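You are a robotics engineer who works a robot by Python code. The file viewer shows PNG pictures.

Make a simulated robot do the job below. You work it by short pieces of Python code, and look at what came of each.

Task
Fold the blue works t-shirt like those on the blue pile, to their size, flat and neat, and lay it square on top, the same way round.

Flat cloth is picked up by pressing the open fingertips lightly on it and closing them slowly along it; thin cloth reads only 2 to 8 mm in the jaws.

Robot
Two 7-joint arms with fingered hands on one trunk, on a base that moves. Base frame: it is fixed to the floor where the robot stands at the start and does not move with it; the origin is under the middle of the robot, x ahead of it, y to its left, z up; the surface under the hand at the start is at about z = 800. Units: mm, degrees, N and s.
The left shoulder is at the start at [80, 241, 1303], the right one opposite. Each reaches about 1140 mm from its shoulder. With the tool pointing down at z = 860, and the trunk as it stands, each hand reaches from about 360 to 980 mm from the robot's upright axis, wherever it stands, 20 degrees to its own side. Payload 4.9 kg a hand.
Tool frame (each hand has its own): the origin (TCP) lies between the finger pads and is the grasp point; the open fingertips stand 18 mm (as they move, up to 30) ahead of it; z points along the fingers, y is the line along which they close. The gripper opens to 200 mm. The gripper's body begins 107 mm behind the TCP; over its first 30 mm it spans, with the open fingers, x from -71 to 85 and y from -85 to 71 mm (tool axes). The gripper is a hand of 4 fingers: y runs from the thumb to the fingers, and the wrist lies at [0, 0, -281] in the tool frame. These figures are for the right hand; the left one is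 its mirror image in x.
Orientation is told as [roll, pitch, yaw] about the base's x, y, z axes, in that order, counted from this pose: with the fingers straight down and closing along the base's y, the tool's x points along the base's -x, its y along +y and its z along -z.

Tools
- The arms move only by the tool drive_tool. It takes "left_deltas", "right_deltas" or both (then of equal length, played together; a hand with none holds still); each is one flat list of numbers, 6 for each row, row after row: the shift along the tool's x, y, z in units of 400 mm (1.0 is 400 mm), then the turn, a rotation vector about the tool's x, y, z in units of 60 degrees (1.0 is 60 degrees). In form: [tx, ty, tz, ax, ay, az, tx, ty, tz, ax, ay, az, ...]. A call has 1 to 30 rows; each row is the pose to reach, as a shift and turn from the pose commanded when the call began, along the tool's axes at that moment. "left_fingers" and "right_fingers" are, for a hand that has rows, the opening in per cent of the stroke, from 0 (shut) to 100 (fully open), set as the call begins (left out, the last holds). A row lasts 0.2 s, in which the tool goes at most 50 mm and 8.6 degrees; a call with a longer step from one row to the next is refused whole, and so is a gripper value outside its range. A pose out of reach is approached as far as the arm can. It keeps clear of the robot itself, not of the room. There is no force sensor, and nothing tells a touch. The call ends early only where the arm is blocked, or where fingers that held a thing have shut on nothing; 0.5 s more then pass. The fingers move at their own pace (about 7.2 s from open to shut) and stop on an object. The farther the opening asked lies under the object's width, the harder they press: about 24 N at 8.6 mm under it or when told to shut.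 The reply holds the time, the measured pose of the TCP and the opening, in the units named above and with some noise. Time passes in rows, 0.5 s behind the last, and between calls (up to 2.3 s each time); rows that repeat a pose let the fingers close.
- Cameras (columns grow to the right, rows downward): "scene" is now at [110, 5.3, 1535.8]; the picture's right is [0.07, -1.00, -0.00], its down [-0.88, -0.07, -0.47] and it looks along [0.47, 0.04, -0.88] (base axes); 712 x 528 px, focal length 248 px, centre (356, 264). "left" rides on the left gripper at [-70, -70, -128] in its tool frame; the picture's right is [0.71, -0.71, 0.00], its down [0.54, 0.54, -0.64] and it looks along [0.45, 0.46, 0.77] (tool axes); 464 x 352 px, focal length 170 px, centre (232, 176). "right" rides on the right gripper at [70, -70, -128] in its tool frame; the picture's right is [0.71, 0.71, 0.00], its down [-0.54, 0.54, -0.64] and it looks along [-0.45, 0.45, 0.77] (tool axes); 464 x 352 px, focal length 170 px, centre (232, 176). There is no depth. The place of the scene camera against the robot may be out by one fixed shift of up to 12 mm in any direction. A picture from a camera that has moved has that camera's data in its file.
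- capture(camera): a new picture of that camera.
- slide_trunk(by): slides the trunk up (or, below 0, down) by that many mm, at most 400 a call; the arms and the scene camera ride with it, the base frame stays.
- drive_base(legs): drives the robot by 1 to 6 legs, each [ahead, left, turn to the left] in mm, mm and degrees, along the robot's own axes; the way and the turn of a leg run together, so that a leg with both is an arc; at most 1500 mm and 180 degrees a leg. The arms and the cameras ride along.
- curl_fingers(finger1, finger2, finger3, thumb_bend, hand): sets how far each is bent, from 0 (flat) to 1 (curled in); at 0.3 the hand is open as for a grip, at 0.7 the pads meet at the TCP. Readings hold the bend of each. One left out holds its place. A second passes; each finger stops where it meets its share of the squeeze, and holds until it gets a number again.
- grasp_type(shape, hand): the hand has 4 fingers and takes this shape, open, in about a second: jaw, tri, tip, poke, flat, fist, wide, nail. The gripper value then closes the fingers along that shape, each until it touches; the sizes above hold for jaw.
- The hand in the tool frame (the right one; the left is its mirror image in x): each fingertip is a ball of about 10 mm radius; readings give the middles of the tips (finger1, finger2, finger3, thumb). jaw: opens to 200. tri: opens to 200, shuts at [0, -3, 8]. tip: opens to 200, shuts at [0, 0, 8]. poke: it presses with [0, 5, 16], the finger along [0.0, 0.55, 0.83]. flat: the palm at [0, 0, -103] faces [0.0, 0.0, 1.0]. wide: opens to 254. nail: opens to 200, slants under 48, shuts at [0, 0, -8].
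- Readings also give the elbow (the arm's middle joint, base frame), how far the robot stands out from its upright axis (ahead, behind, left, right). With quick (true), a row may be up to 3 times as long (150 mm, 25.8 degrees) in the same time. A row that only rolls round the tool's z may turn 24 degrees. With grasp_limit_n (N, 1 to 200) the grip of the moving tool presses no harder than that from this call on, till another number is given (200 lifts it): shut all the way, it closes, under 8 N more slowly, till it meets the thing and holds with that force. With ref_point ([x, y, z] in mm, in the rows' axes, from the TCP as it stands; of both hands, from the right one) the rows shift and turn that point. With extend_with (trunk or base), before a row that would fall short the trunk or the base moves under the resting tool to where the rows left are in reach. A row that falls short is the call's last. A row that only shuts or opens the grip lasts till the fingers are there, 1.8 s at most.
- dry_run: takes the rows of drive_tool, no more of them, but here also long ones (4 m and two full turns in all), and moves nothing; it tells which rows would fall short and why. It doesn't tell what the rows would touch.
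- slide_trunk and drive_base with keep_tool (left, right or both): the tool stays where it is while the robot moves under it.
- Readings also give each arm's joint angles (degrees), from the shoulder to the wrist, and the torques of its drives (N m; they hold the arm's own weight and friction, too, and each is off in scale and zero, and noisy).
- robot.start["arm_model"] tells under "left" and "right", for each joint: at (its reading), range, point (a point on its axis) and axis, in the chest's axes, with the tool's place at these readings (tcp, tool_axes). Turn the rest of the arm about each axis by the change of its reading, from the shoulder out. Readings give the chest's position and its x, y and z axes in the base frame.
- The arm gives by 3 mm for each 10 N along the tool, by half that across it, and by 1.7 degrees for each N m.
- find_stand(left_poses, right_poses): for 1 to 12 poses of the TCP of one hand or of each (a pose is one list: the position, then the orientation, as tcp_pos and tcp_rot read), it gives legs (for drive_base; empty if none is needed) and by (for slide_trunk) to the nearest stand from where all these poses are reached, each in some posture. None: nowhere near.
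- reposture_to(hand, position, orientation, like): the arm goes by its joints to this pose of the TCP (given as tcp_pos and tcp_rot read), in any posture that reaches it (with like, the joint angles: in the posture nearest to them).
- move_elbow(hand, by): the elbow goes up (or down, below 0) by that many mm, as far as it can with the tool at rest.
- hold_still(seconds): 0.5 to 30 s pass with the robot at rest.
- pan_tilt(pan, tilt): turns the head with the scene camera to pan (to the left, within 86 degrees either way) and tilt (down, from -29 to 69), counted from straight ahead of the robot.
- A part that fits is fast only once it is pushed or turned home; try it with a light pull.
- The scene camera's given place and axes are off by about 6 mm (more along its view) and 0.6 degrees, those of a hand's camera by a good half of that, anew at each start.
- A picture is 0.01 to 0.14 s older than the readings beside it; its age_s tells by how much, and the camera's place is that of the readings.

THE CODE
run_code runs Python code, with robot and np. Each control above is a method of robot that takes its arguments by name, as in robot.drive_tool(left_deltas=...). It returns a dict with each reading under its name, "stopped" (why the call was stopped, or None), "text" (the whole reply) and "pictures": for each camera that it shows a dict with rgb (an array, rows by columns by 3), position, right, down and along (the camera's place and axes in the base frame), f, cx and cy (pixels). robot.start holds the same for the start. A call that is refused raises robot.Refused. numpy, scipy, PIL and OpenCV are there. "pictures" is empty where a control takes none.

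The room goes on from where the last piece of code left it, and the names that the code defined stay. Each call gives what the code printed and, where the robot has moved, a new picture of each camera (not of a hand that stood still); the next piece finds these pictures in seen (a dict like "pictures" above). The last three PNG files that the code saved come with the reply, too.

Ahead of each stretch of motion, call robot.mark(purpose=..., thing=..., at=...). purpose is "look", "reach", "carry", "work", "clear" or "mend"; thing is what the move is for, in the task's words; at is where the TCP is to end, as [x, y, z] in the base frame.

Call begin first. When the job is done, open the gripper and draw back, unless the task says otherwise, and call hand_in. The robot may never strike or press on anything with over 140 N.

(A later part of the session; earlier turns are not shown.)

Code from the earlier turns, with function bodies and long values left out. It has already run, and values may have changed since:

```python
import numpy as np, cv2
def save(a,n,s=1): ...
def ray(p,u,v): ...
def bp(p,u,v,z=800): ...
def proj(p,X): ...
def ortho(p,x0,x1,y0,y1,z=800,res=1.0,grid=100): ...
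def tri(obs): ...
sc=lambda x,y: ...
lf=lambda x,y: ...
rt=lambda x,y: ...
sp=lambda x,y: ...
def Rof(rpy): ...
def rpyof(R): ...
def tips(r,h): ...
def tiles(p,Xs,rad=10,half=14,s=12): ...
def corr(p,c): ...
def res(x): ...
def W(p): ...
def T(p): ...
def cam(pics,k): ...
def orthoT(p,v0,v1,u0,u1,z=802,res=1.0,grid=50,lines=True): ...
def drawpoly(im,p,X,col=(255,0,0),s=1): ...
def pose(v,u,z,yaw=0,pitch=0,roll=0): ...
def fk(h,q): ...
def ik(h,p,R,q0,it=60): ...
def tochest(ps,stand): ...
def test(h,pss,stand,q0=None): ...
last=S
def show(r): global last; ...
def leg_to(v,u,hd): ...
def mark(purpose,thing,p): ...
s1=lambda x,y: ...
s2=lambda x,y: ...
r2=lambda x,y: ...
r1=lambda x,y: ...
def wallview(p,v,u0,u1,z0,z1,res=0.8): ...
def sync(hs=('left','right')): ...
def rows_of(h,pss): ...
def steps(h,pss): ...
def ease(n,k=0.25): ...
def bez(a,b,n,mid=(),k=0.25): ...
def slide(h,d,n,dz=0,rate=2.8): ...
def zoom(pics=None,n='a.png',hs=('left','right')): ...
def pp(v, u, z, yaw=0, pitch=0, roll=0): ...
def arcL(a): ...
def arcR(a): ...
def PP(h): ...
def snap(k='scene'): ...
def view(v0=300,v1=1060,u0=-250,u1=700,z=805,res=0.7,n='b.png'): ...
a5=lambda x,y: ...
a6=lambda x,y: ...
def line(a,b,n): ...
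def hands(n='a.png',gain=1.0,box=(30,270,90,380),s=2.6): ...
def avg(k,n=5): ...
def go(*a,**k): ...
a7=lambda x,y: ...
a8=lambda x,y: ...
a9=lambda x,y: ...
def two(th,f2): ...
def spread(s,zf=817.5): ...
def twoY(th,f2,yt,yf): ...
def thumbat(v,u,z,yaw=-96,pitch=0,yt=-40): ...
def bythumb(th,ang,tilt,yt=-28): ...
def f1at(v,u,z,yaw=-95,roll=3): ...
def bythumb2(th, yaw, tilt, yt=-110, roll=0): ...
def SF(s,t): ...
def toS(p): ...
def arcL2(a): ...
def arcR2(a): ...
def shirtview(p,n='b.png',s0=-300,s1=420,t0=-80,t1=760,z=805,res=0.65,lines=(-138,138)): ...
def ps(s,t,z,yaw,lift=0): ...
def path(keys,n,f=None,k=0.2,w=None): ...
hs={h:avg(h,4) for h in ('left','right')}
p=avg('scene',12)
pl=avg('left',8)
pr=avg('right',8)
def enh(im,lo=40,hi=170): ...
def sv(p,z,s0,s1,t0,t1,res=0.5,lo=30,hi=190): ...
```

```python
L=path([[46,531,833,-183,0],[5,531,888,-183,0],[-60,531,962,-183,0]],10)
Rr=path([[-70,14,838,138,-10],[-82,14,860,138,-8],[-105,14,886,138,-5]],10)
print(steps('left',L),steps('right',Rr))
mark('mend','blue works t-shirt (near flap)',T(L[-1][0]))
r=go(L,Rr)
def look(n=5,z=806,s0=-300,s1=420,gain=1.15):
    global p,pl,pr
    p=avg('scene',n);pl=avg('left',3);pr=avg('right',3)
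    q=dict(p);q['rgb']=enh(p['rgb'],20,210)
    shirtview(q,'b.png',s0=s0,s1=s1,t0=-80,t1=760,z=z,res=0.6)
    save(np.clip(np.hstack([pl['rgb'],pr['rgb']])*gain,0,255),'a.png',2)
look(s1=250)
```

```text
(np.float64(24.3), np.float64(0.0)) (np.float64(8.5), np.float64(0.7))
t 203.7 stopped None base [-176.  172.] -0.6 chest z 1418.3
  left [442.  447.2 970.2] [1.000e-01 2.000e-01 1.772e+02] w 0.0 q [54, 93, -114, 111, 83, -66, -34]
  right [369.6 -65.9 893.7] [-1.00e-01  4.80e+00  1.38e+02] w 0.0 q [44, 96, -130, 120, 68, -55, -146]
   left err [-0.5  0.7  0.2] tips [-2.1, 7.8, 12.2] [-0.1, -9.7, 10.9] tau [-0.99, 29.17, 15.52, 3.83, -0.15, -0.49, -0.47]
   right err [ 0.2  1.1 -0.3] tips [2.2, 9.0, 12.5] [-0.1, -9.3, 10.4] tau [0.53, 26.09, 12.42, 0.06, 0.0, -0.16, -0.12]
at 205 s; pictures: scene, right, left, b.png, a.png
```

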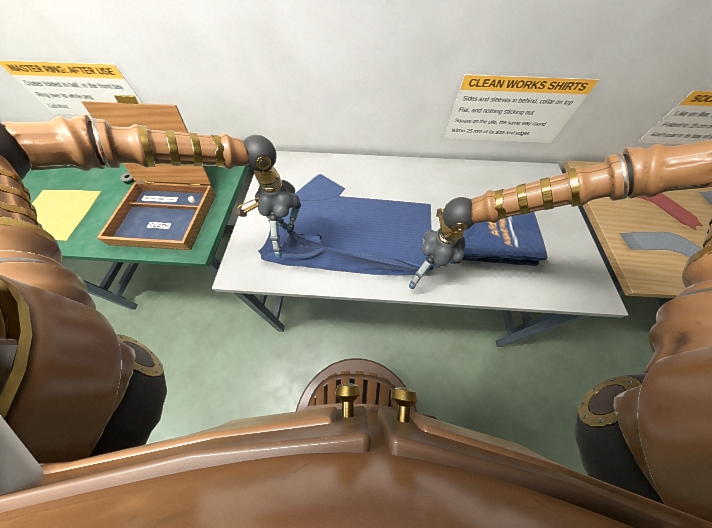

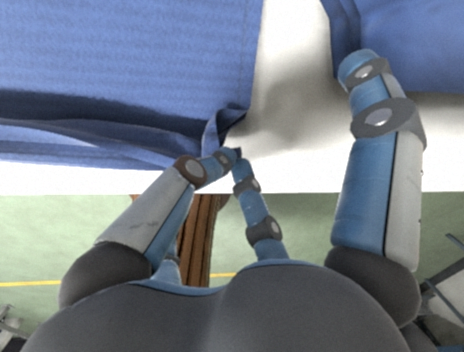

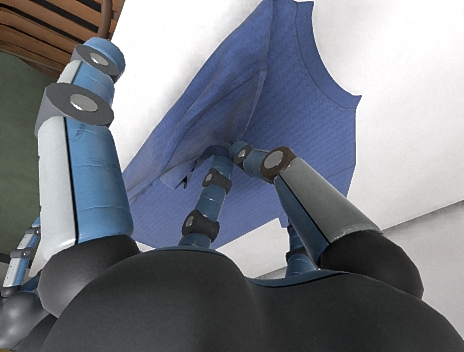

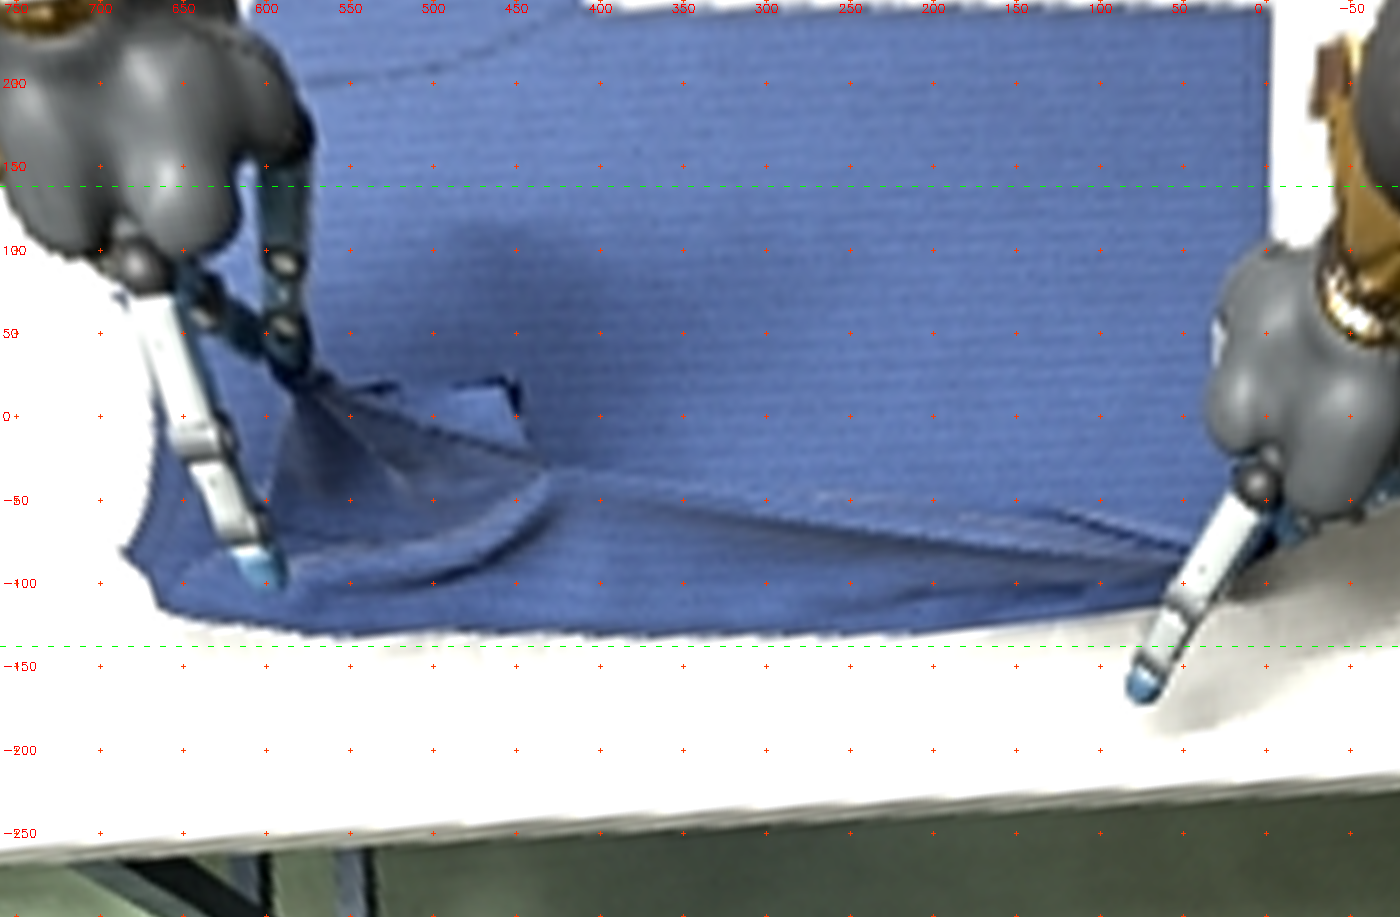

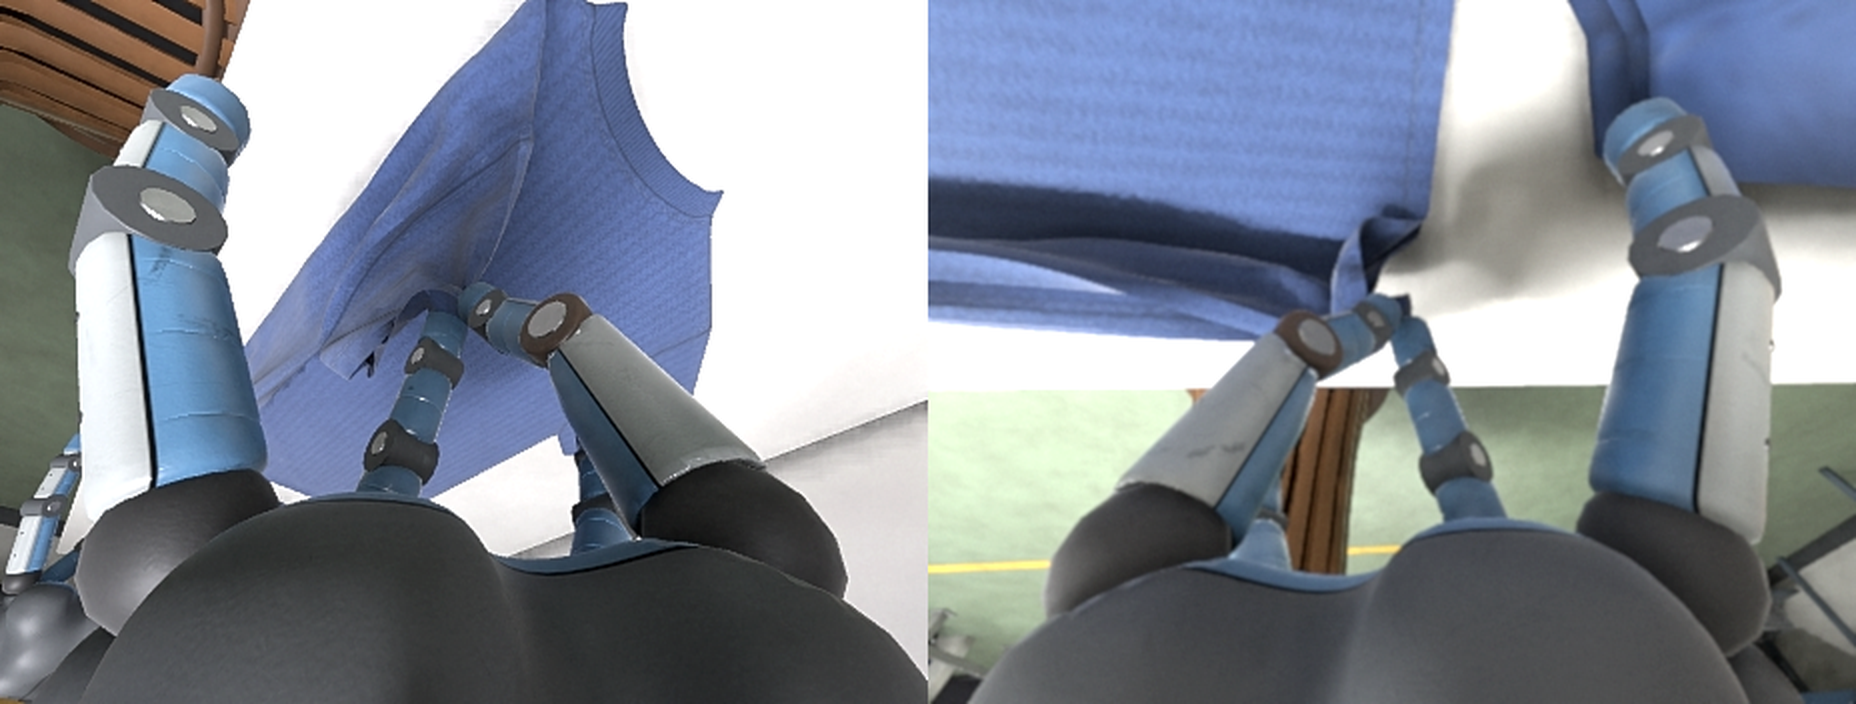

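```python
pl=avg('left',8);pr=avg('right',8)
save(enh(pl['rgb'],30,200)[0:240,110:350],'a.png',5)
save(enh(pr['rgb'],10,200)[70:200,60:290],'b.png',6)
save(np.vstack([np.hstack([sv(p,z,-170,30,-50,330,0.45),sv(pr,z,-170,30,-50,330,0.45,20,220)]) for z in (805,840)]),'c.png')
```

```text
at 205 s; pictures: a.png, b.png, c.png
```

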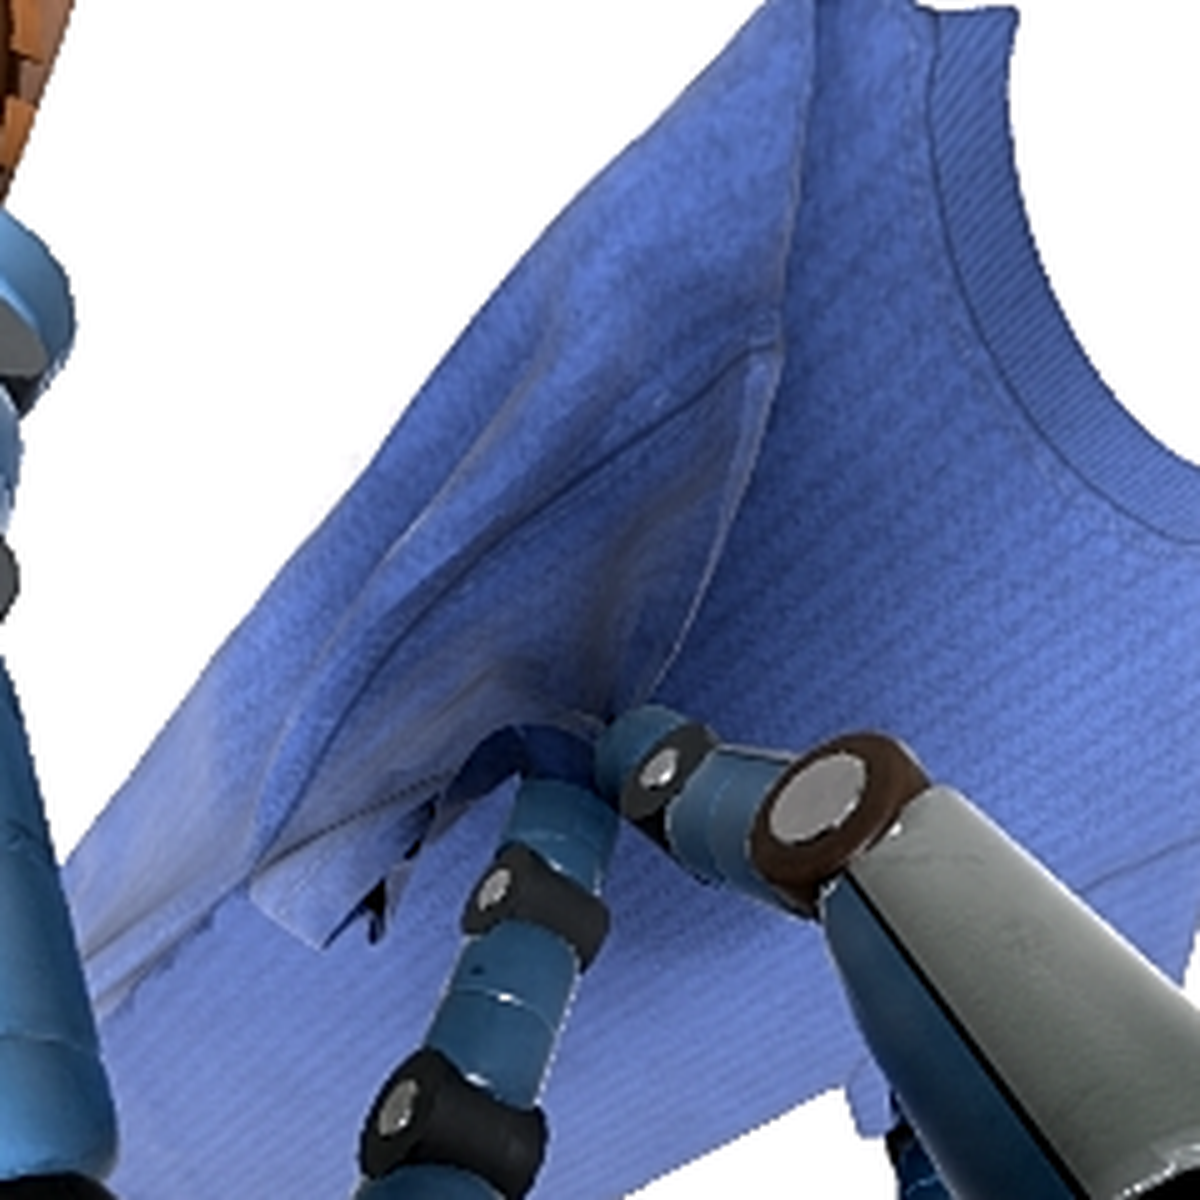

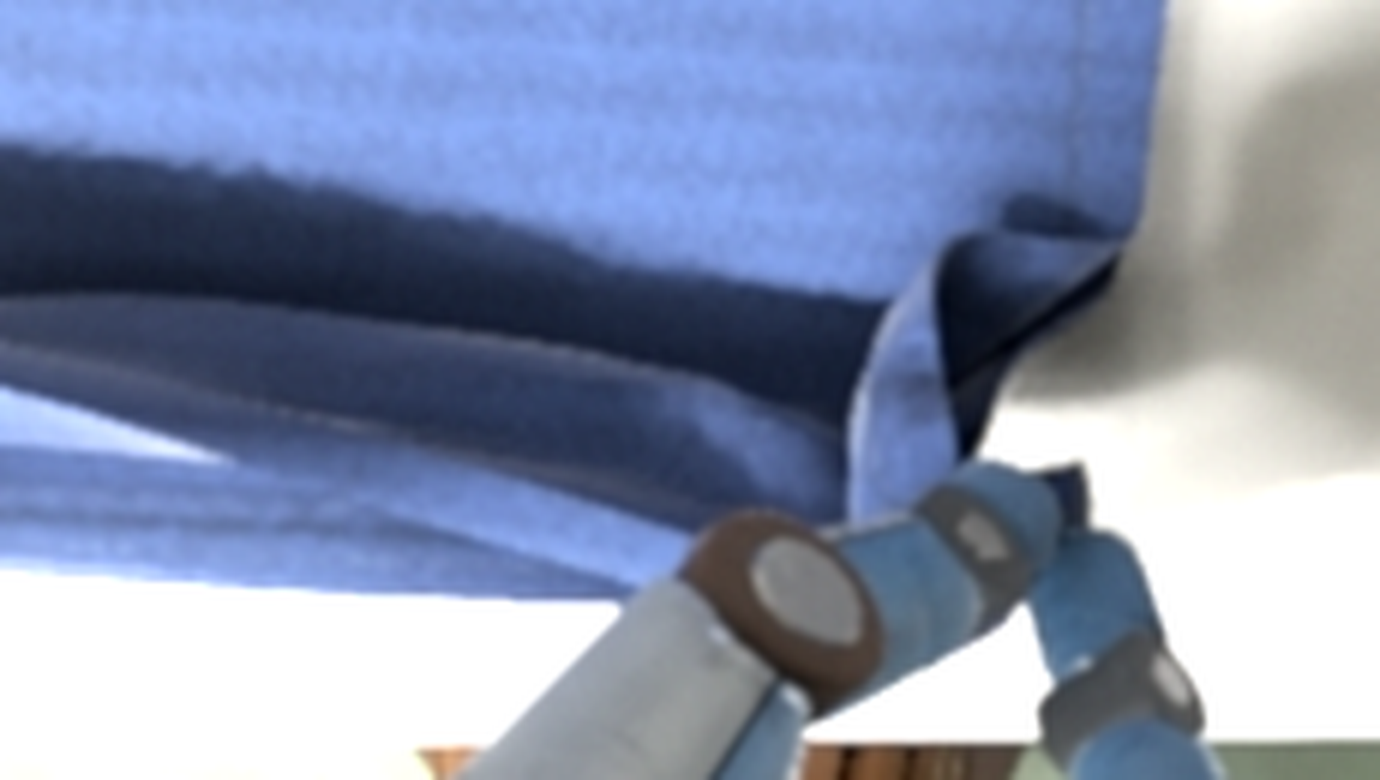

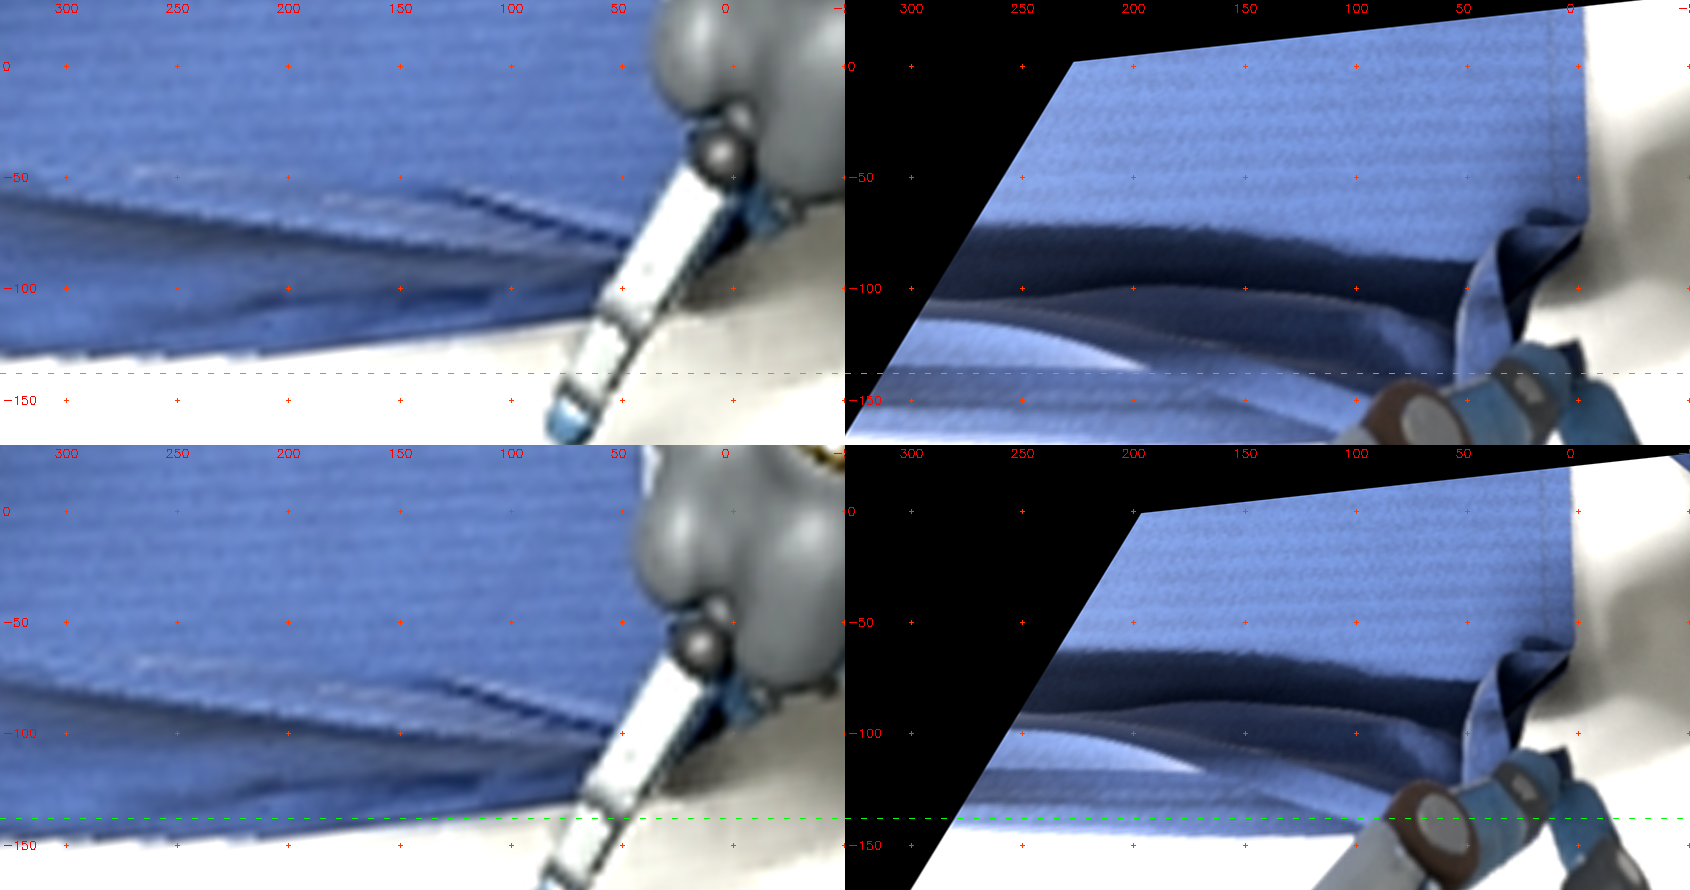

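```python
L=path([[-60,531,962,-183,0],[-105,533,1012,-183,0],[-160,535,1028,-183,0]],8)
Rr=path([[-105,14,886,138,-5],[-130,12,897,135,0],[-158,10,897,130,5]],8)
print(steps('left',L),steps('right',Rr))
mark('mend','blue works t-shirt (near flap)',T(L[-1][0]))
r=go(L,Rr)
look(s1=250)
save(enh(pr['rgb'],10,200)[20:200,40:310],'c.png',5)
```

```text
(np.float64(21.7), np.float64(0.0)) (np.float64(8.3), np.float64(2.2))
t 207.0 stopped None base [-176.  172.] -0.6 chest z 1416.8
  left [ 342.3  456.5 1035.8] [2.000e-01 1.000e-01 1.772e+02] w 0.0 q [63, 100, -110, 129, 84, -68, -27]
  right [317.8 -68.3 904.7] [ 1.0e-01 -4.9e+00  1.3e+02] w 0.0 q [51, 96, -129, 123, 76, -52, -147]
   left err [-0.6  0.7 -0.2] tips [-2.1, 7.8, 12.2] [-0.1, -9.7, 10.9] tau [-0.36, 26.63, 15.2, 4.9, -0.11, -0.66, -0.43]
   right err [ 0.6  0.7 -0.3] tips [2.0, 6.9, 11.8] [-0.3, -9.9, 11.2] tau [0.84, 26.0, 12.55, 1.39, 0.09, -0.07, -0.09]
at 208 s; pictures: scene, right, left, b.png, a.png, c.png
```

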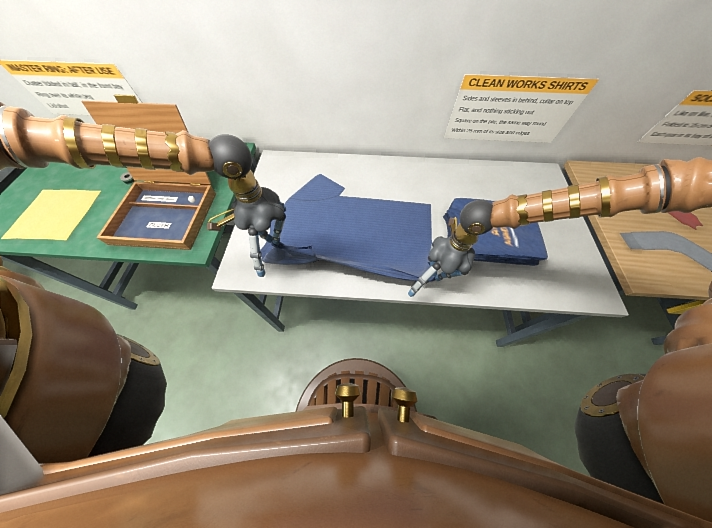

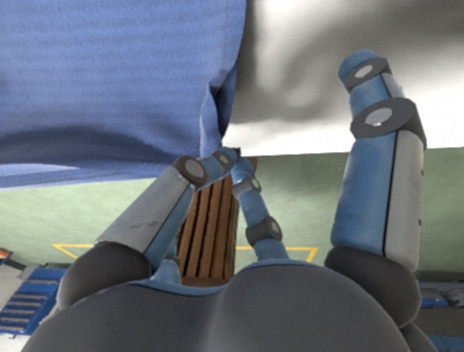

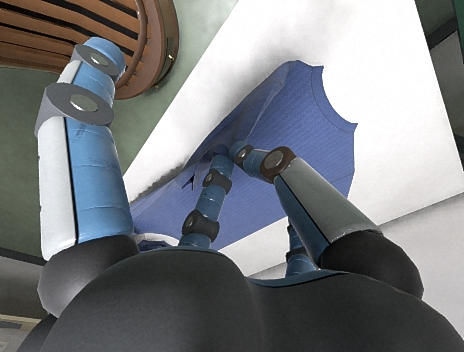

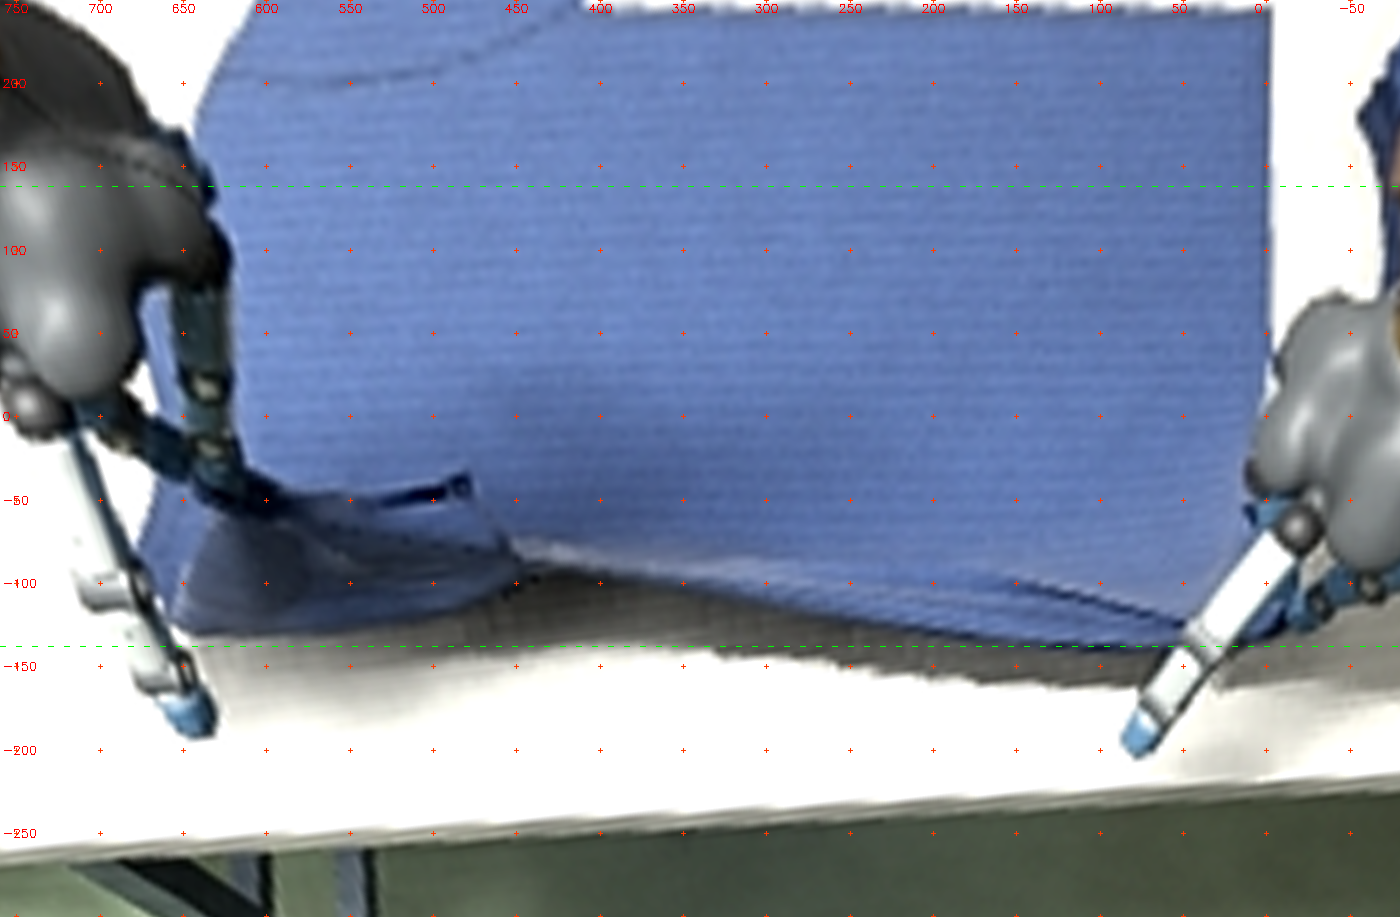

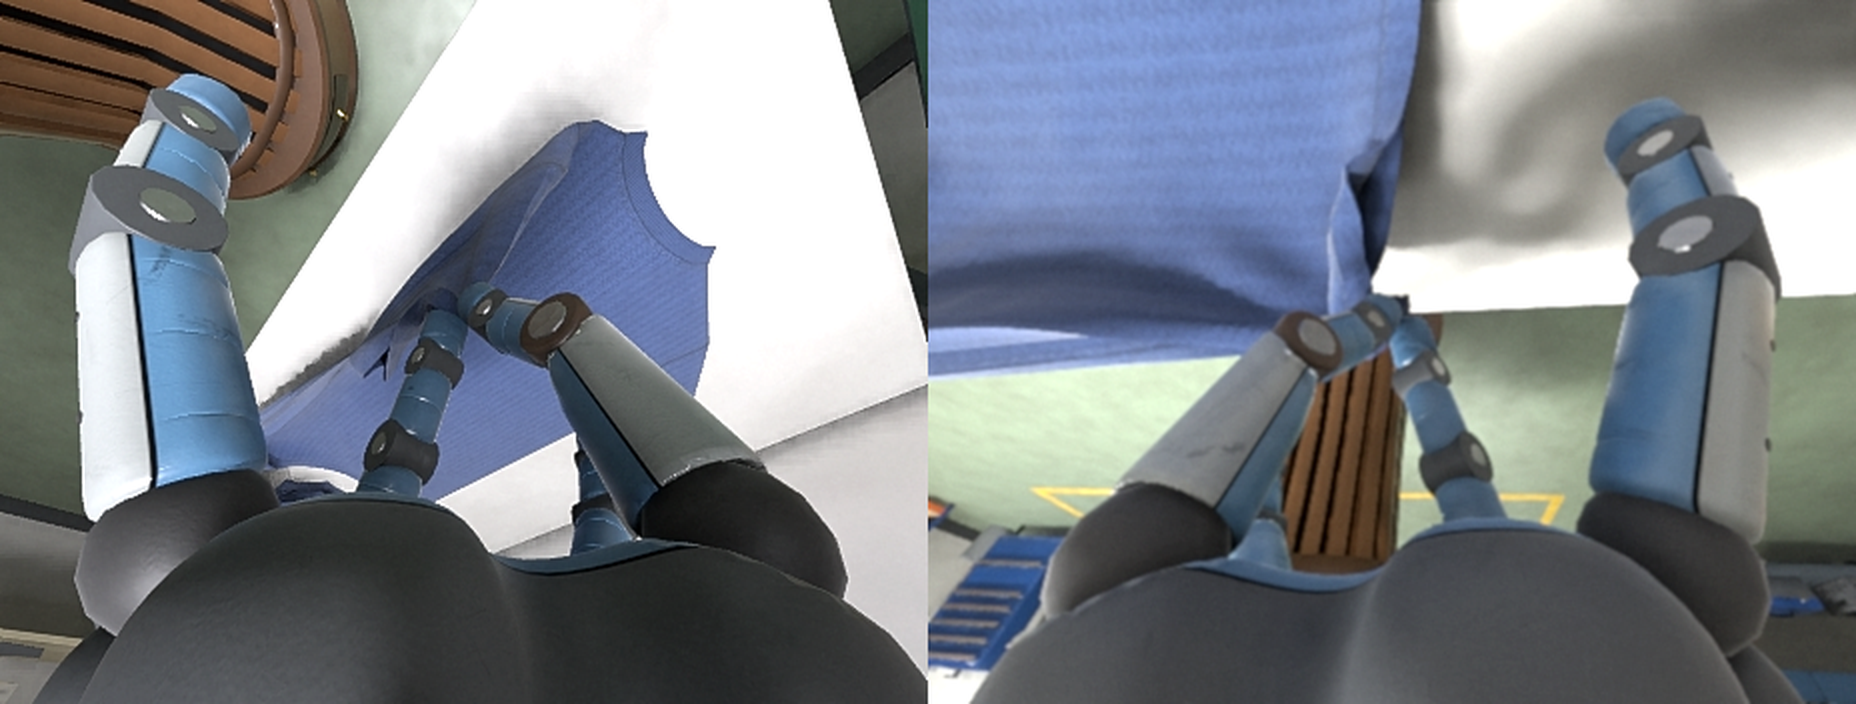

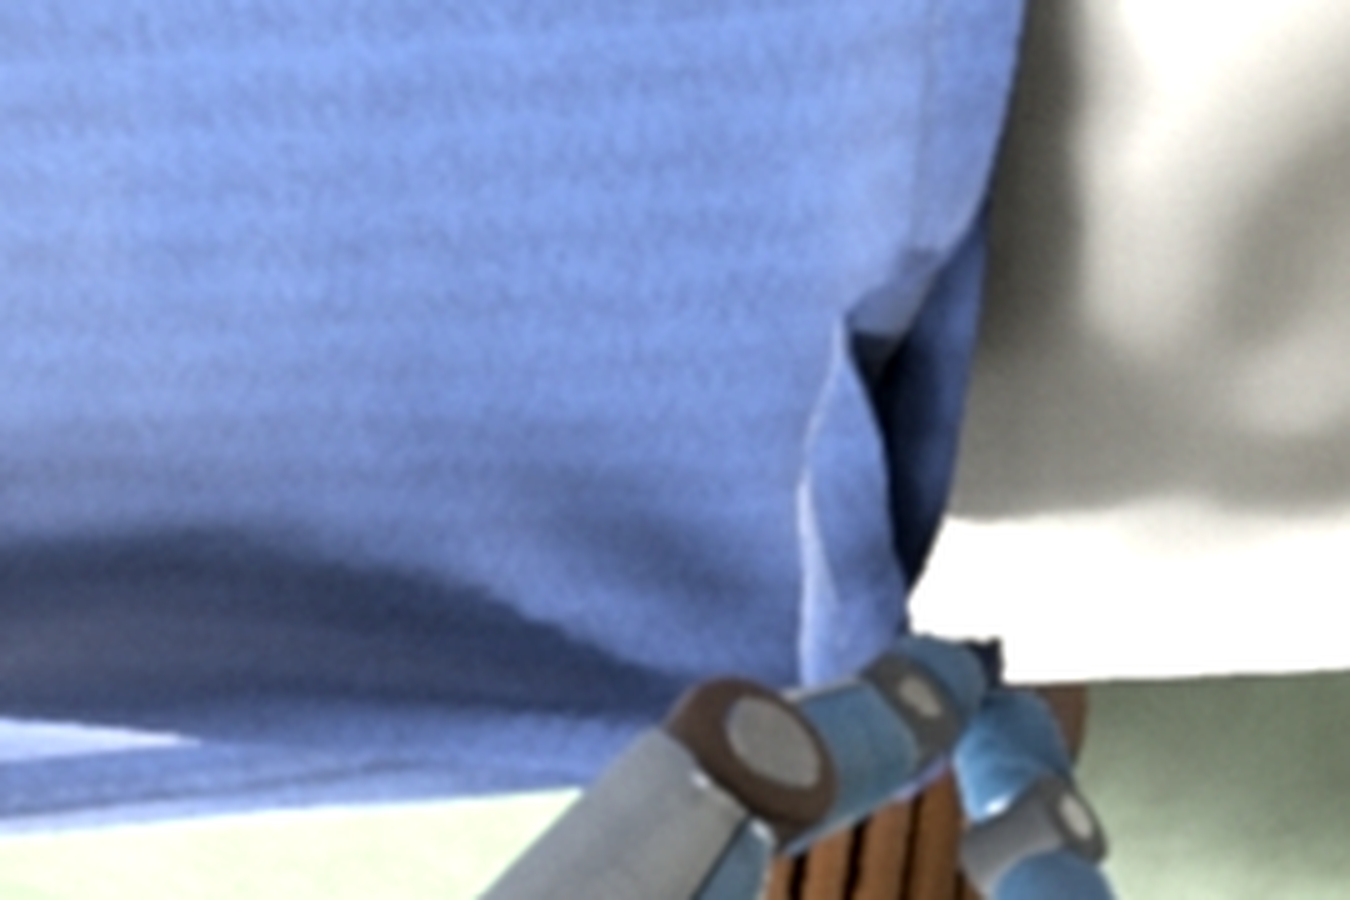

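```python
save(np.vstack([np.hstack([sv(p,z,-200,30,330,720,0.45),sv(pl,z,-200,30,330,720,0.45,30,220)]) for z in (804,835)]),'a.png')
print(toS(T(pl['position'])),pl['position'][2])
```

```text
[-229.61466617  604.1337366 ] 1163.6001015934255
at 208 s; pictures: a.png
```

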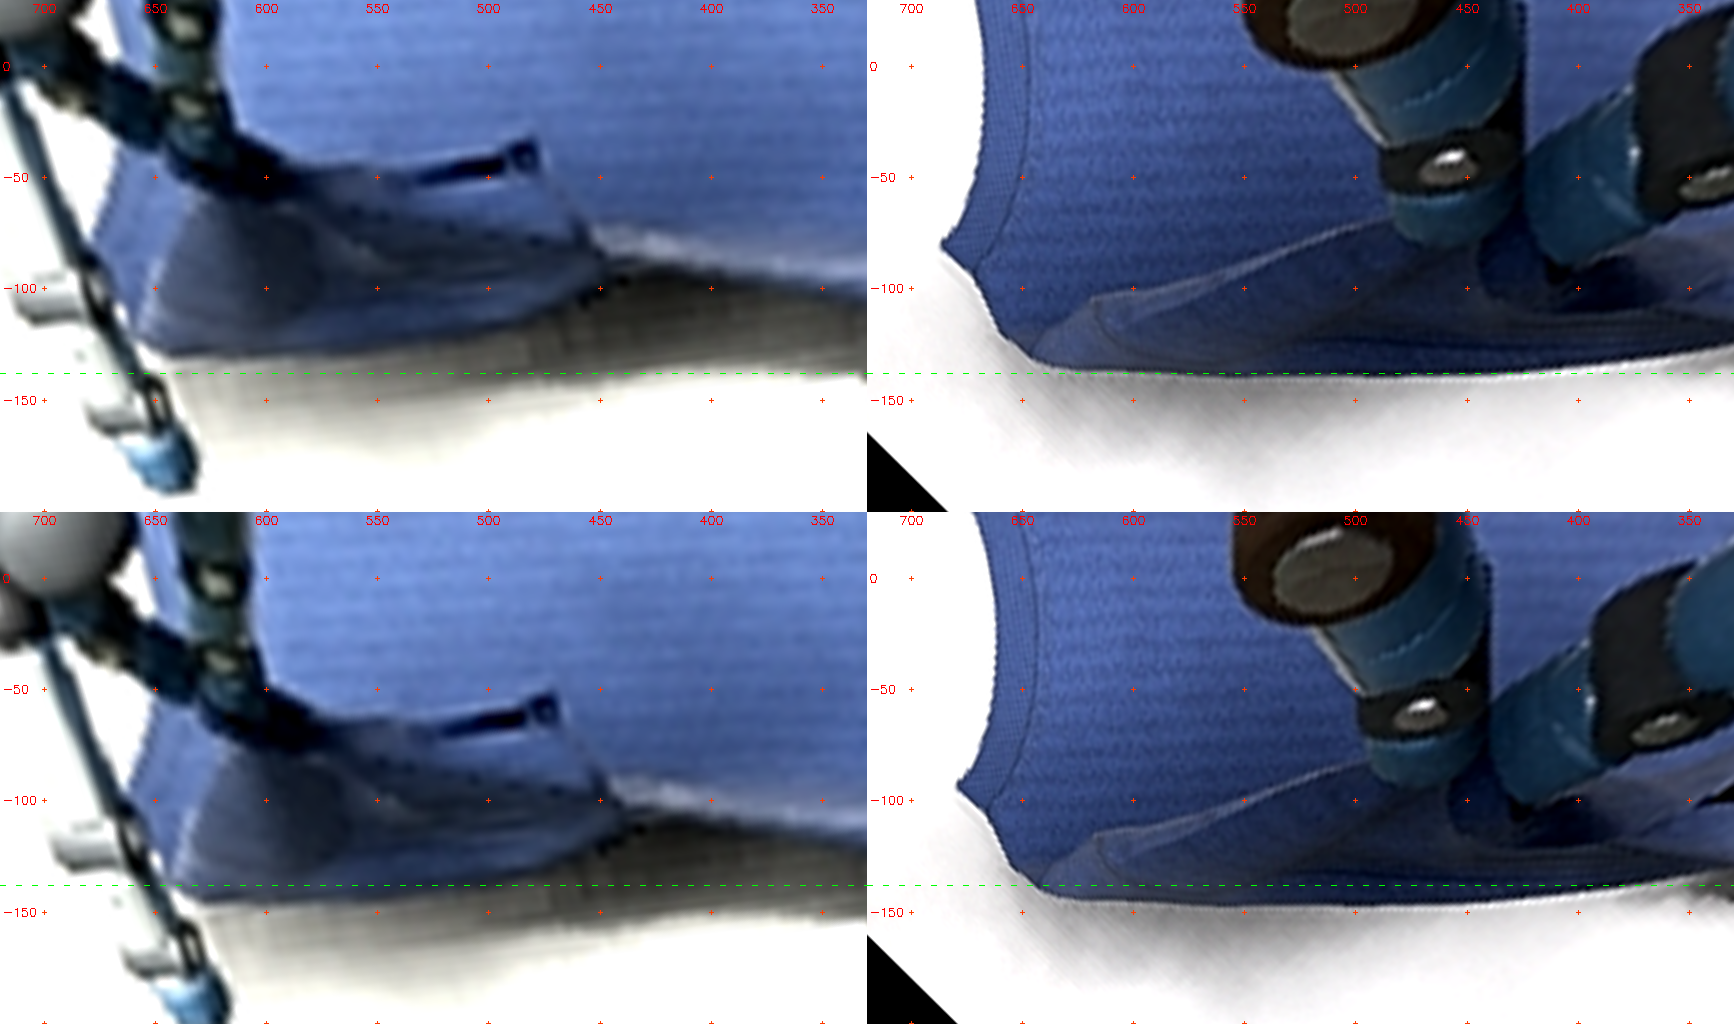

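```python
L=path([[-160,535,1028,-183,0],[-168,520,1018,-183,0],[-168,511,1003,-183,0]],5)
Rr=path([[-158,10,897,130,5],[-166,13,872,130,3],[-164,14,848,130,0]],5)
print(steps('left',L),steps('right',Rr))
mark('work','blue works t-shirt (near flap)',T(L[-1][0]))
r=go(L,Rr)
look(s1=250)
save(enh(pr['rgb'],10,200)[20:200,40:310],'c.png',5)
```

```text
(np.float64(9.5), np.float64(0.0)) (np.float64(12.6), np.float64(1.4))
t 209.2 stopped None base [-176.  172.] -0.6 chest z 1417.1
  left [ 333.2  432.9 1011.4] [1.000e-01 1.000e-01 1.772e+02] w 0.0 q [60, 97, -113, 130, 80, -67, -22]
  right [311.1 -63.8 856.4] [ 0.000e+00 -1.000e-01  1.298e+02] w 0.0 q [48, 90, -133, 122, 64, -55, -138]
   left err [-0.4  0.6  0.4] tips [-2.1, 7.8, 12.2] [-0.1, -9.7, 10.9] tau [-0.15, 26.2, 14.77, 5.62, -0.16, -0.22, -0.4]
   right err [0.2 0.4 0.4] tips [2.0, 6.9, 11.8] [-0.3, -9.9, 11.2] tau [0.83, 25.08, 11.76, 2.3, -0.11, 0.06, 0.01]
at 210 s; pictures: scene, right, left, b.png, a.png, c.png
```

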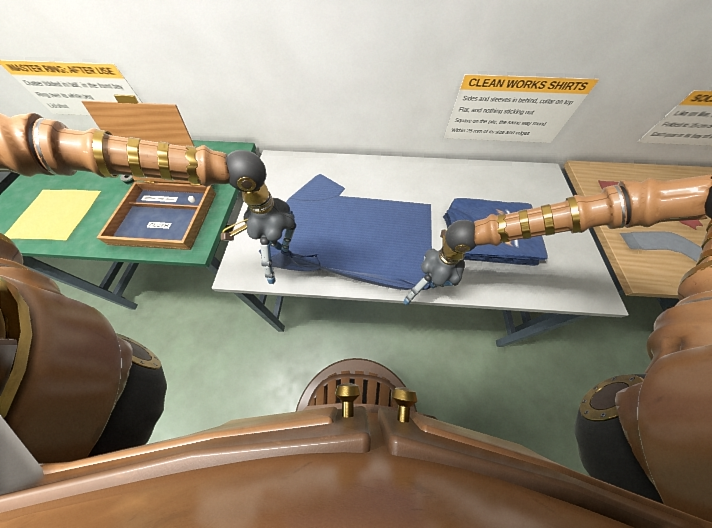

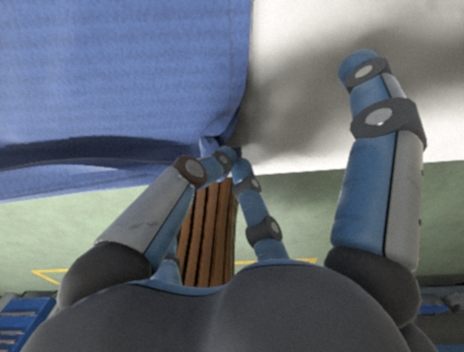

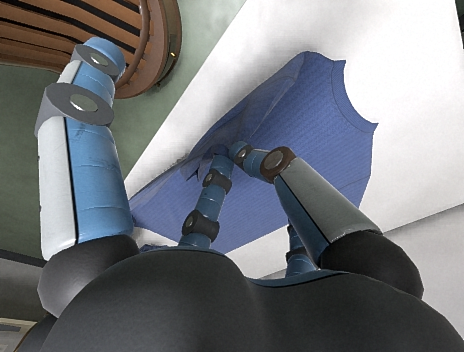

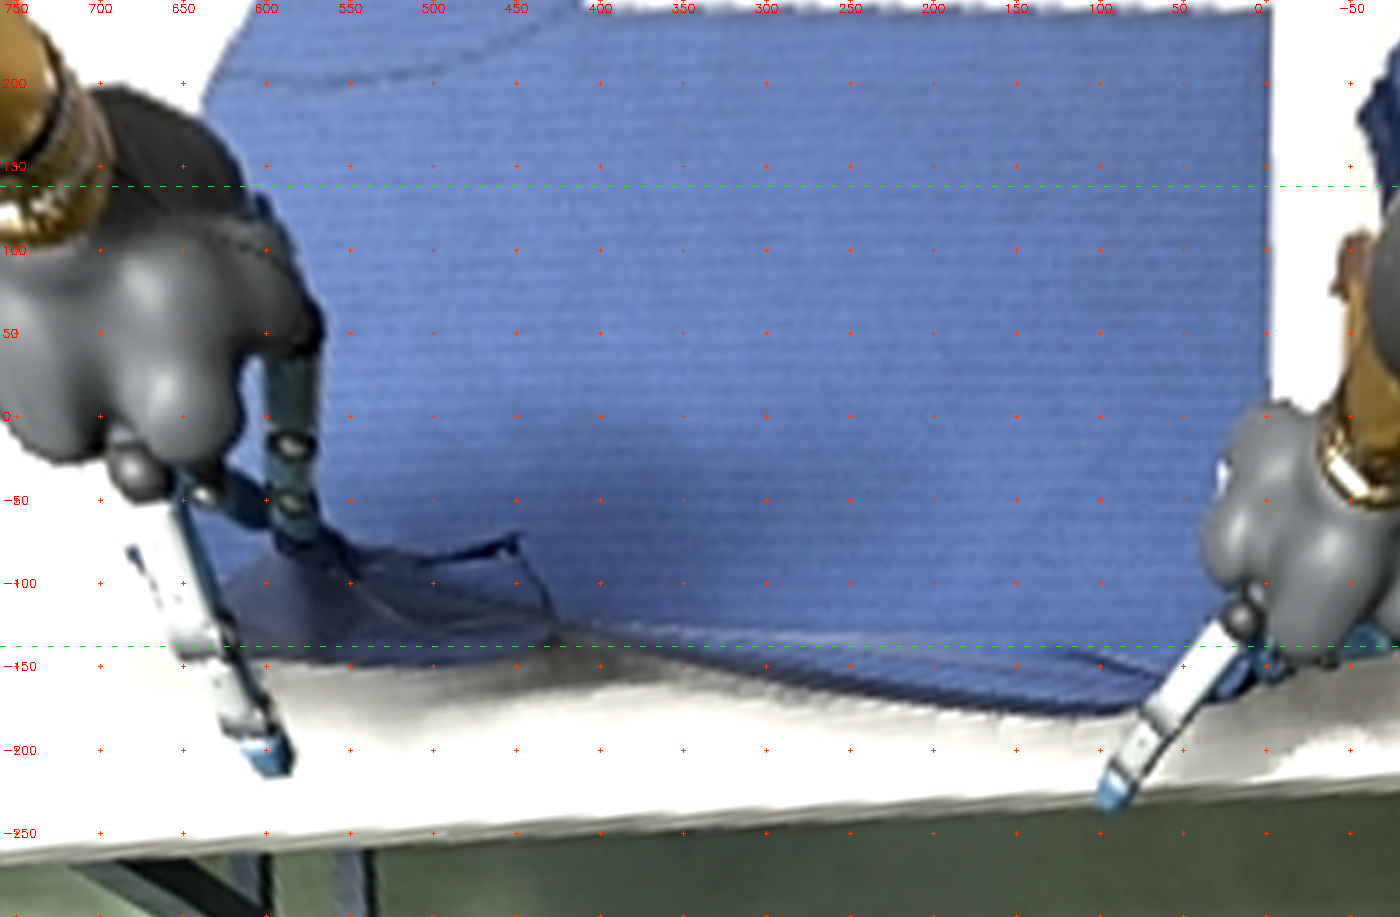

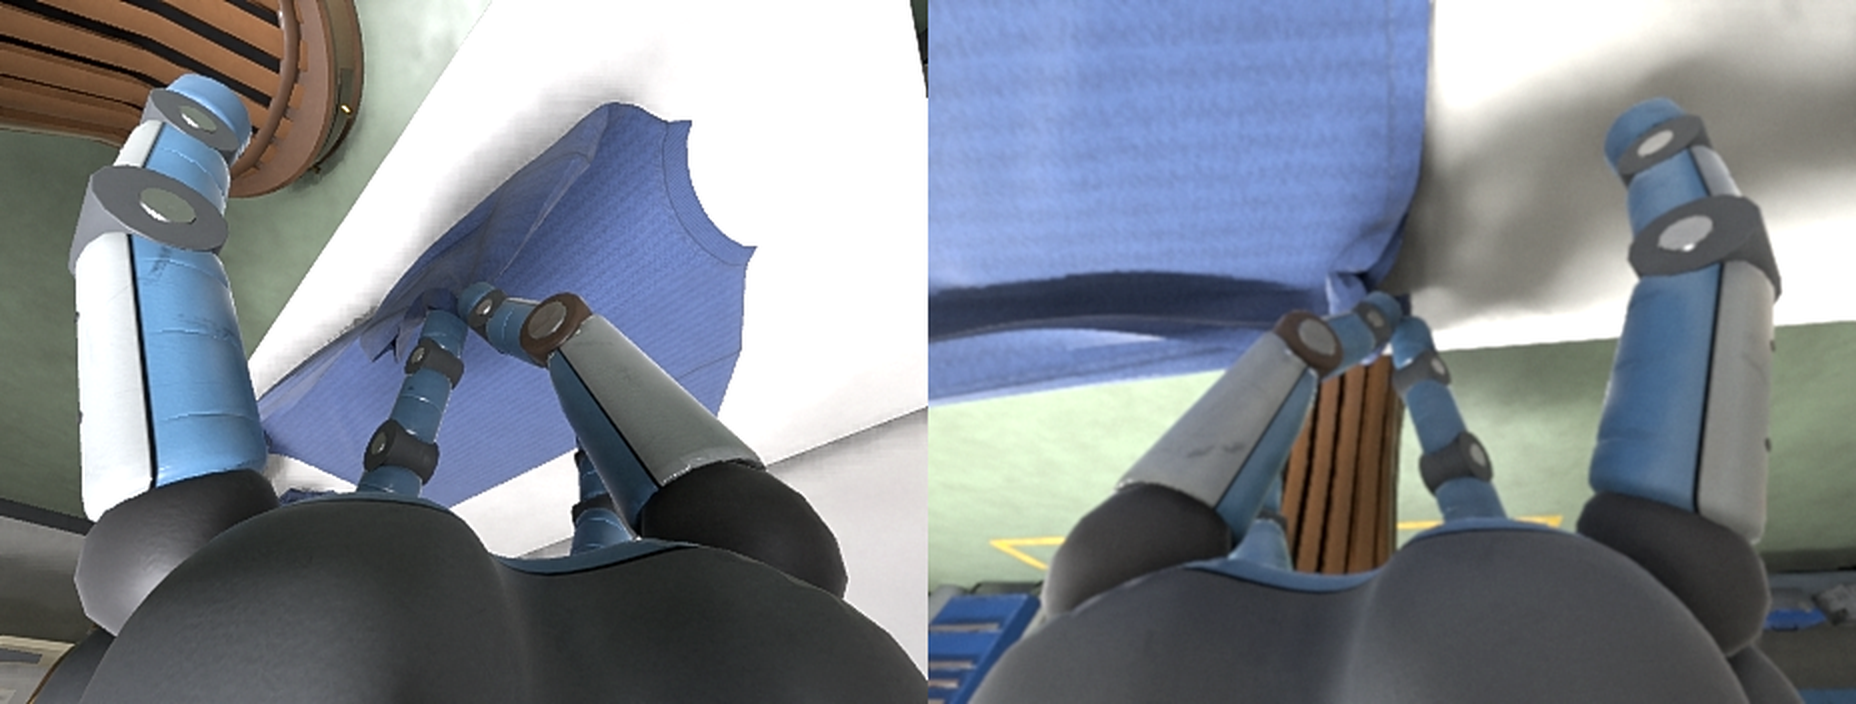

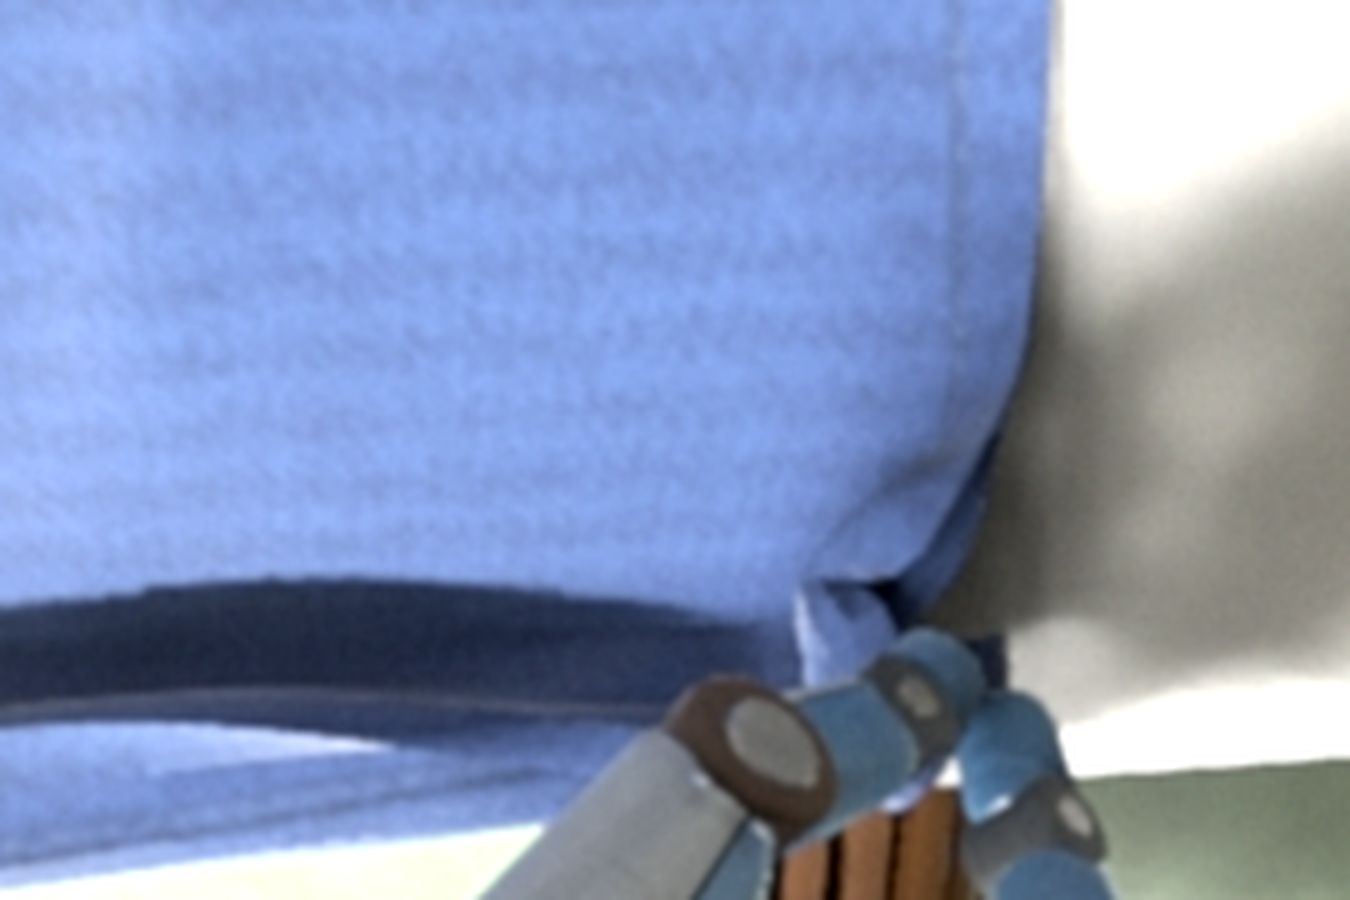

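```python
L=path([[-168,511,1003,-183,0],[-122,512,1012,-183,0],[-72,513,975,-183,0],[-22,513,922,-183,0]],10)
Rr=path([[-164,14,848,130,0],[-148,14,862,132,-2],[-126,14,866,135,-4],[-106,14,856,138,-7]],10)
print(steps('left',L),steps('right',Rr))
mark('work','blue works t-shirt (near flap)',T(L[-1][0]))
r=go(L,Rr)
look(s1=250)
save(enh(pl['rgb'],30,200)[0:260,100:360],'c.png',4)
```

```text
(np.float64(25.6), np.float64(0.0)) (np.float64(8.2), np.float64(1.5))
t 212.2 stopped None base [-176.  172.] -0.6 chest z 1415.3
  left [479.1 427.1 929.8] [1.000e-01 0.000e+00 1.772e+02] w 0.0 q [48, 89, -115, 103, 83, -66, -36]
  right [368.4 -66.2 863.8] [-1.000e-01  6.800e+00  1.377e+02] w 0.0 q [42, 93, -132, 118, 62, -56, -142]
   left err [-0.5  0.7 -0.2] tips [-2.1, 7.8, 12.2] [-0.1, -9.7, 10.9] tau [-0.36, 31.86, 16.55, 4.31, -0.15, -0.27, -0.39]
   right err [ 0.2  0.5 -0.1] tips [2.0, 6.9, 11.8] [-0.3, -9.9, 11.2] tau [1.27, 26.69, 12.64, 1.01, -0.31, -0.09, 0.1]
at 212 s; pictures: scene, right, left, b.png, a.png, c.png
```

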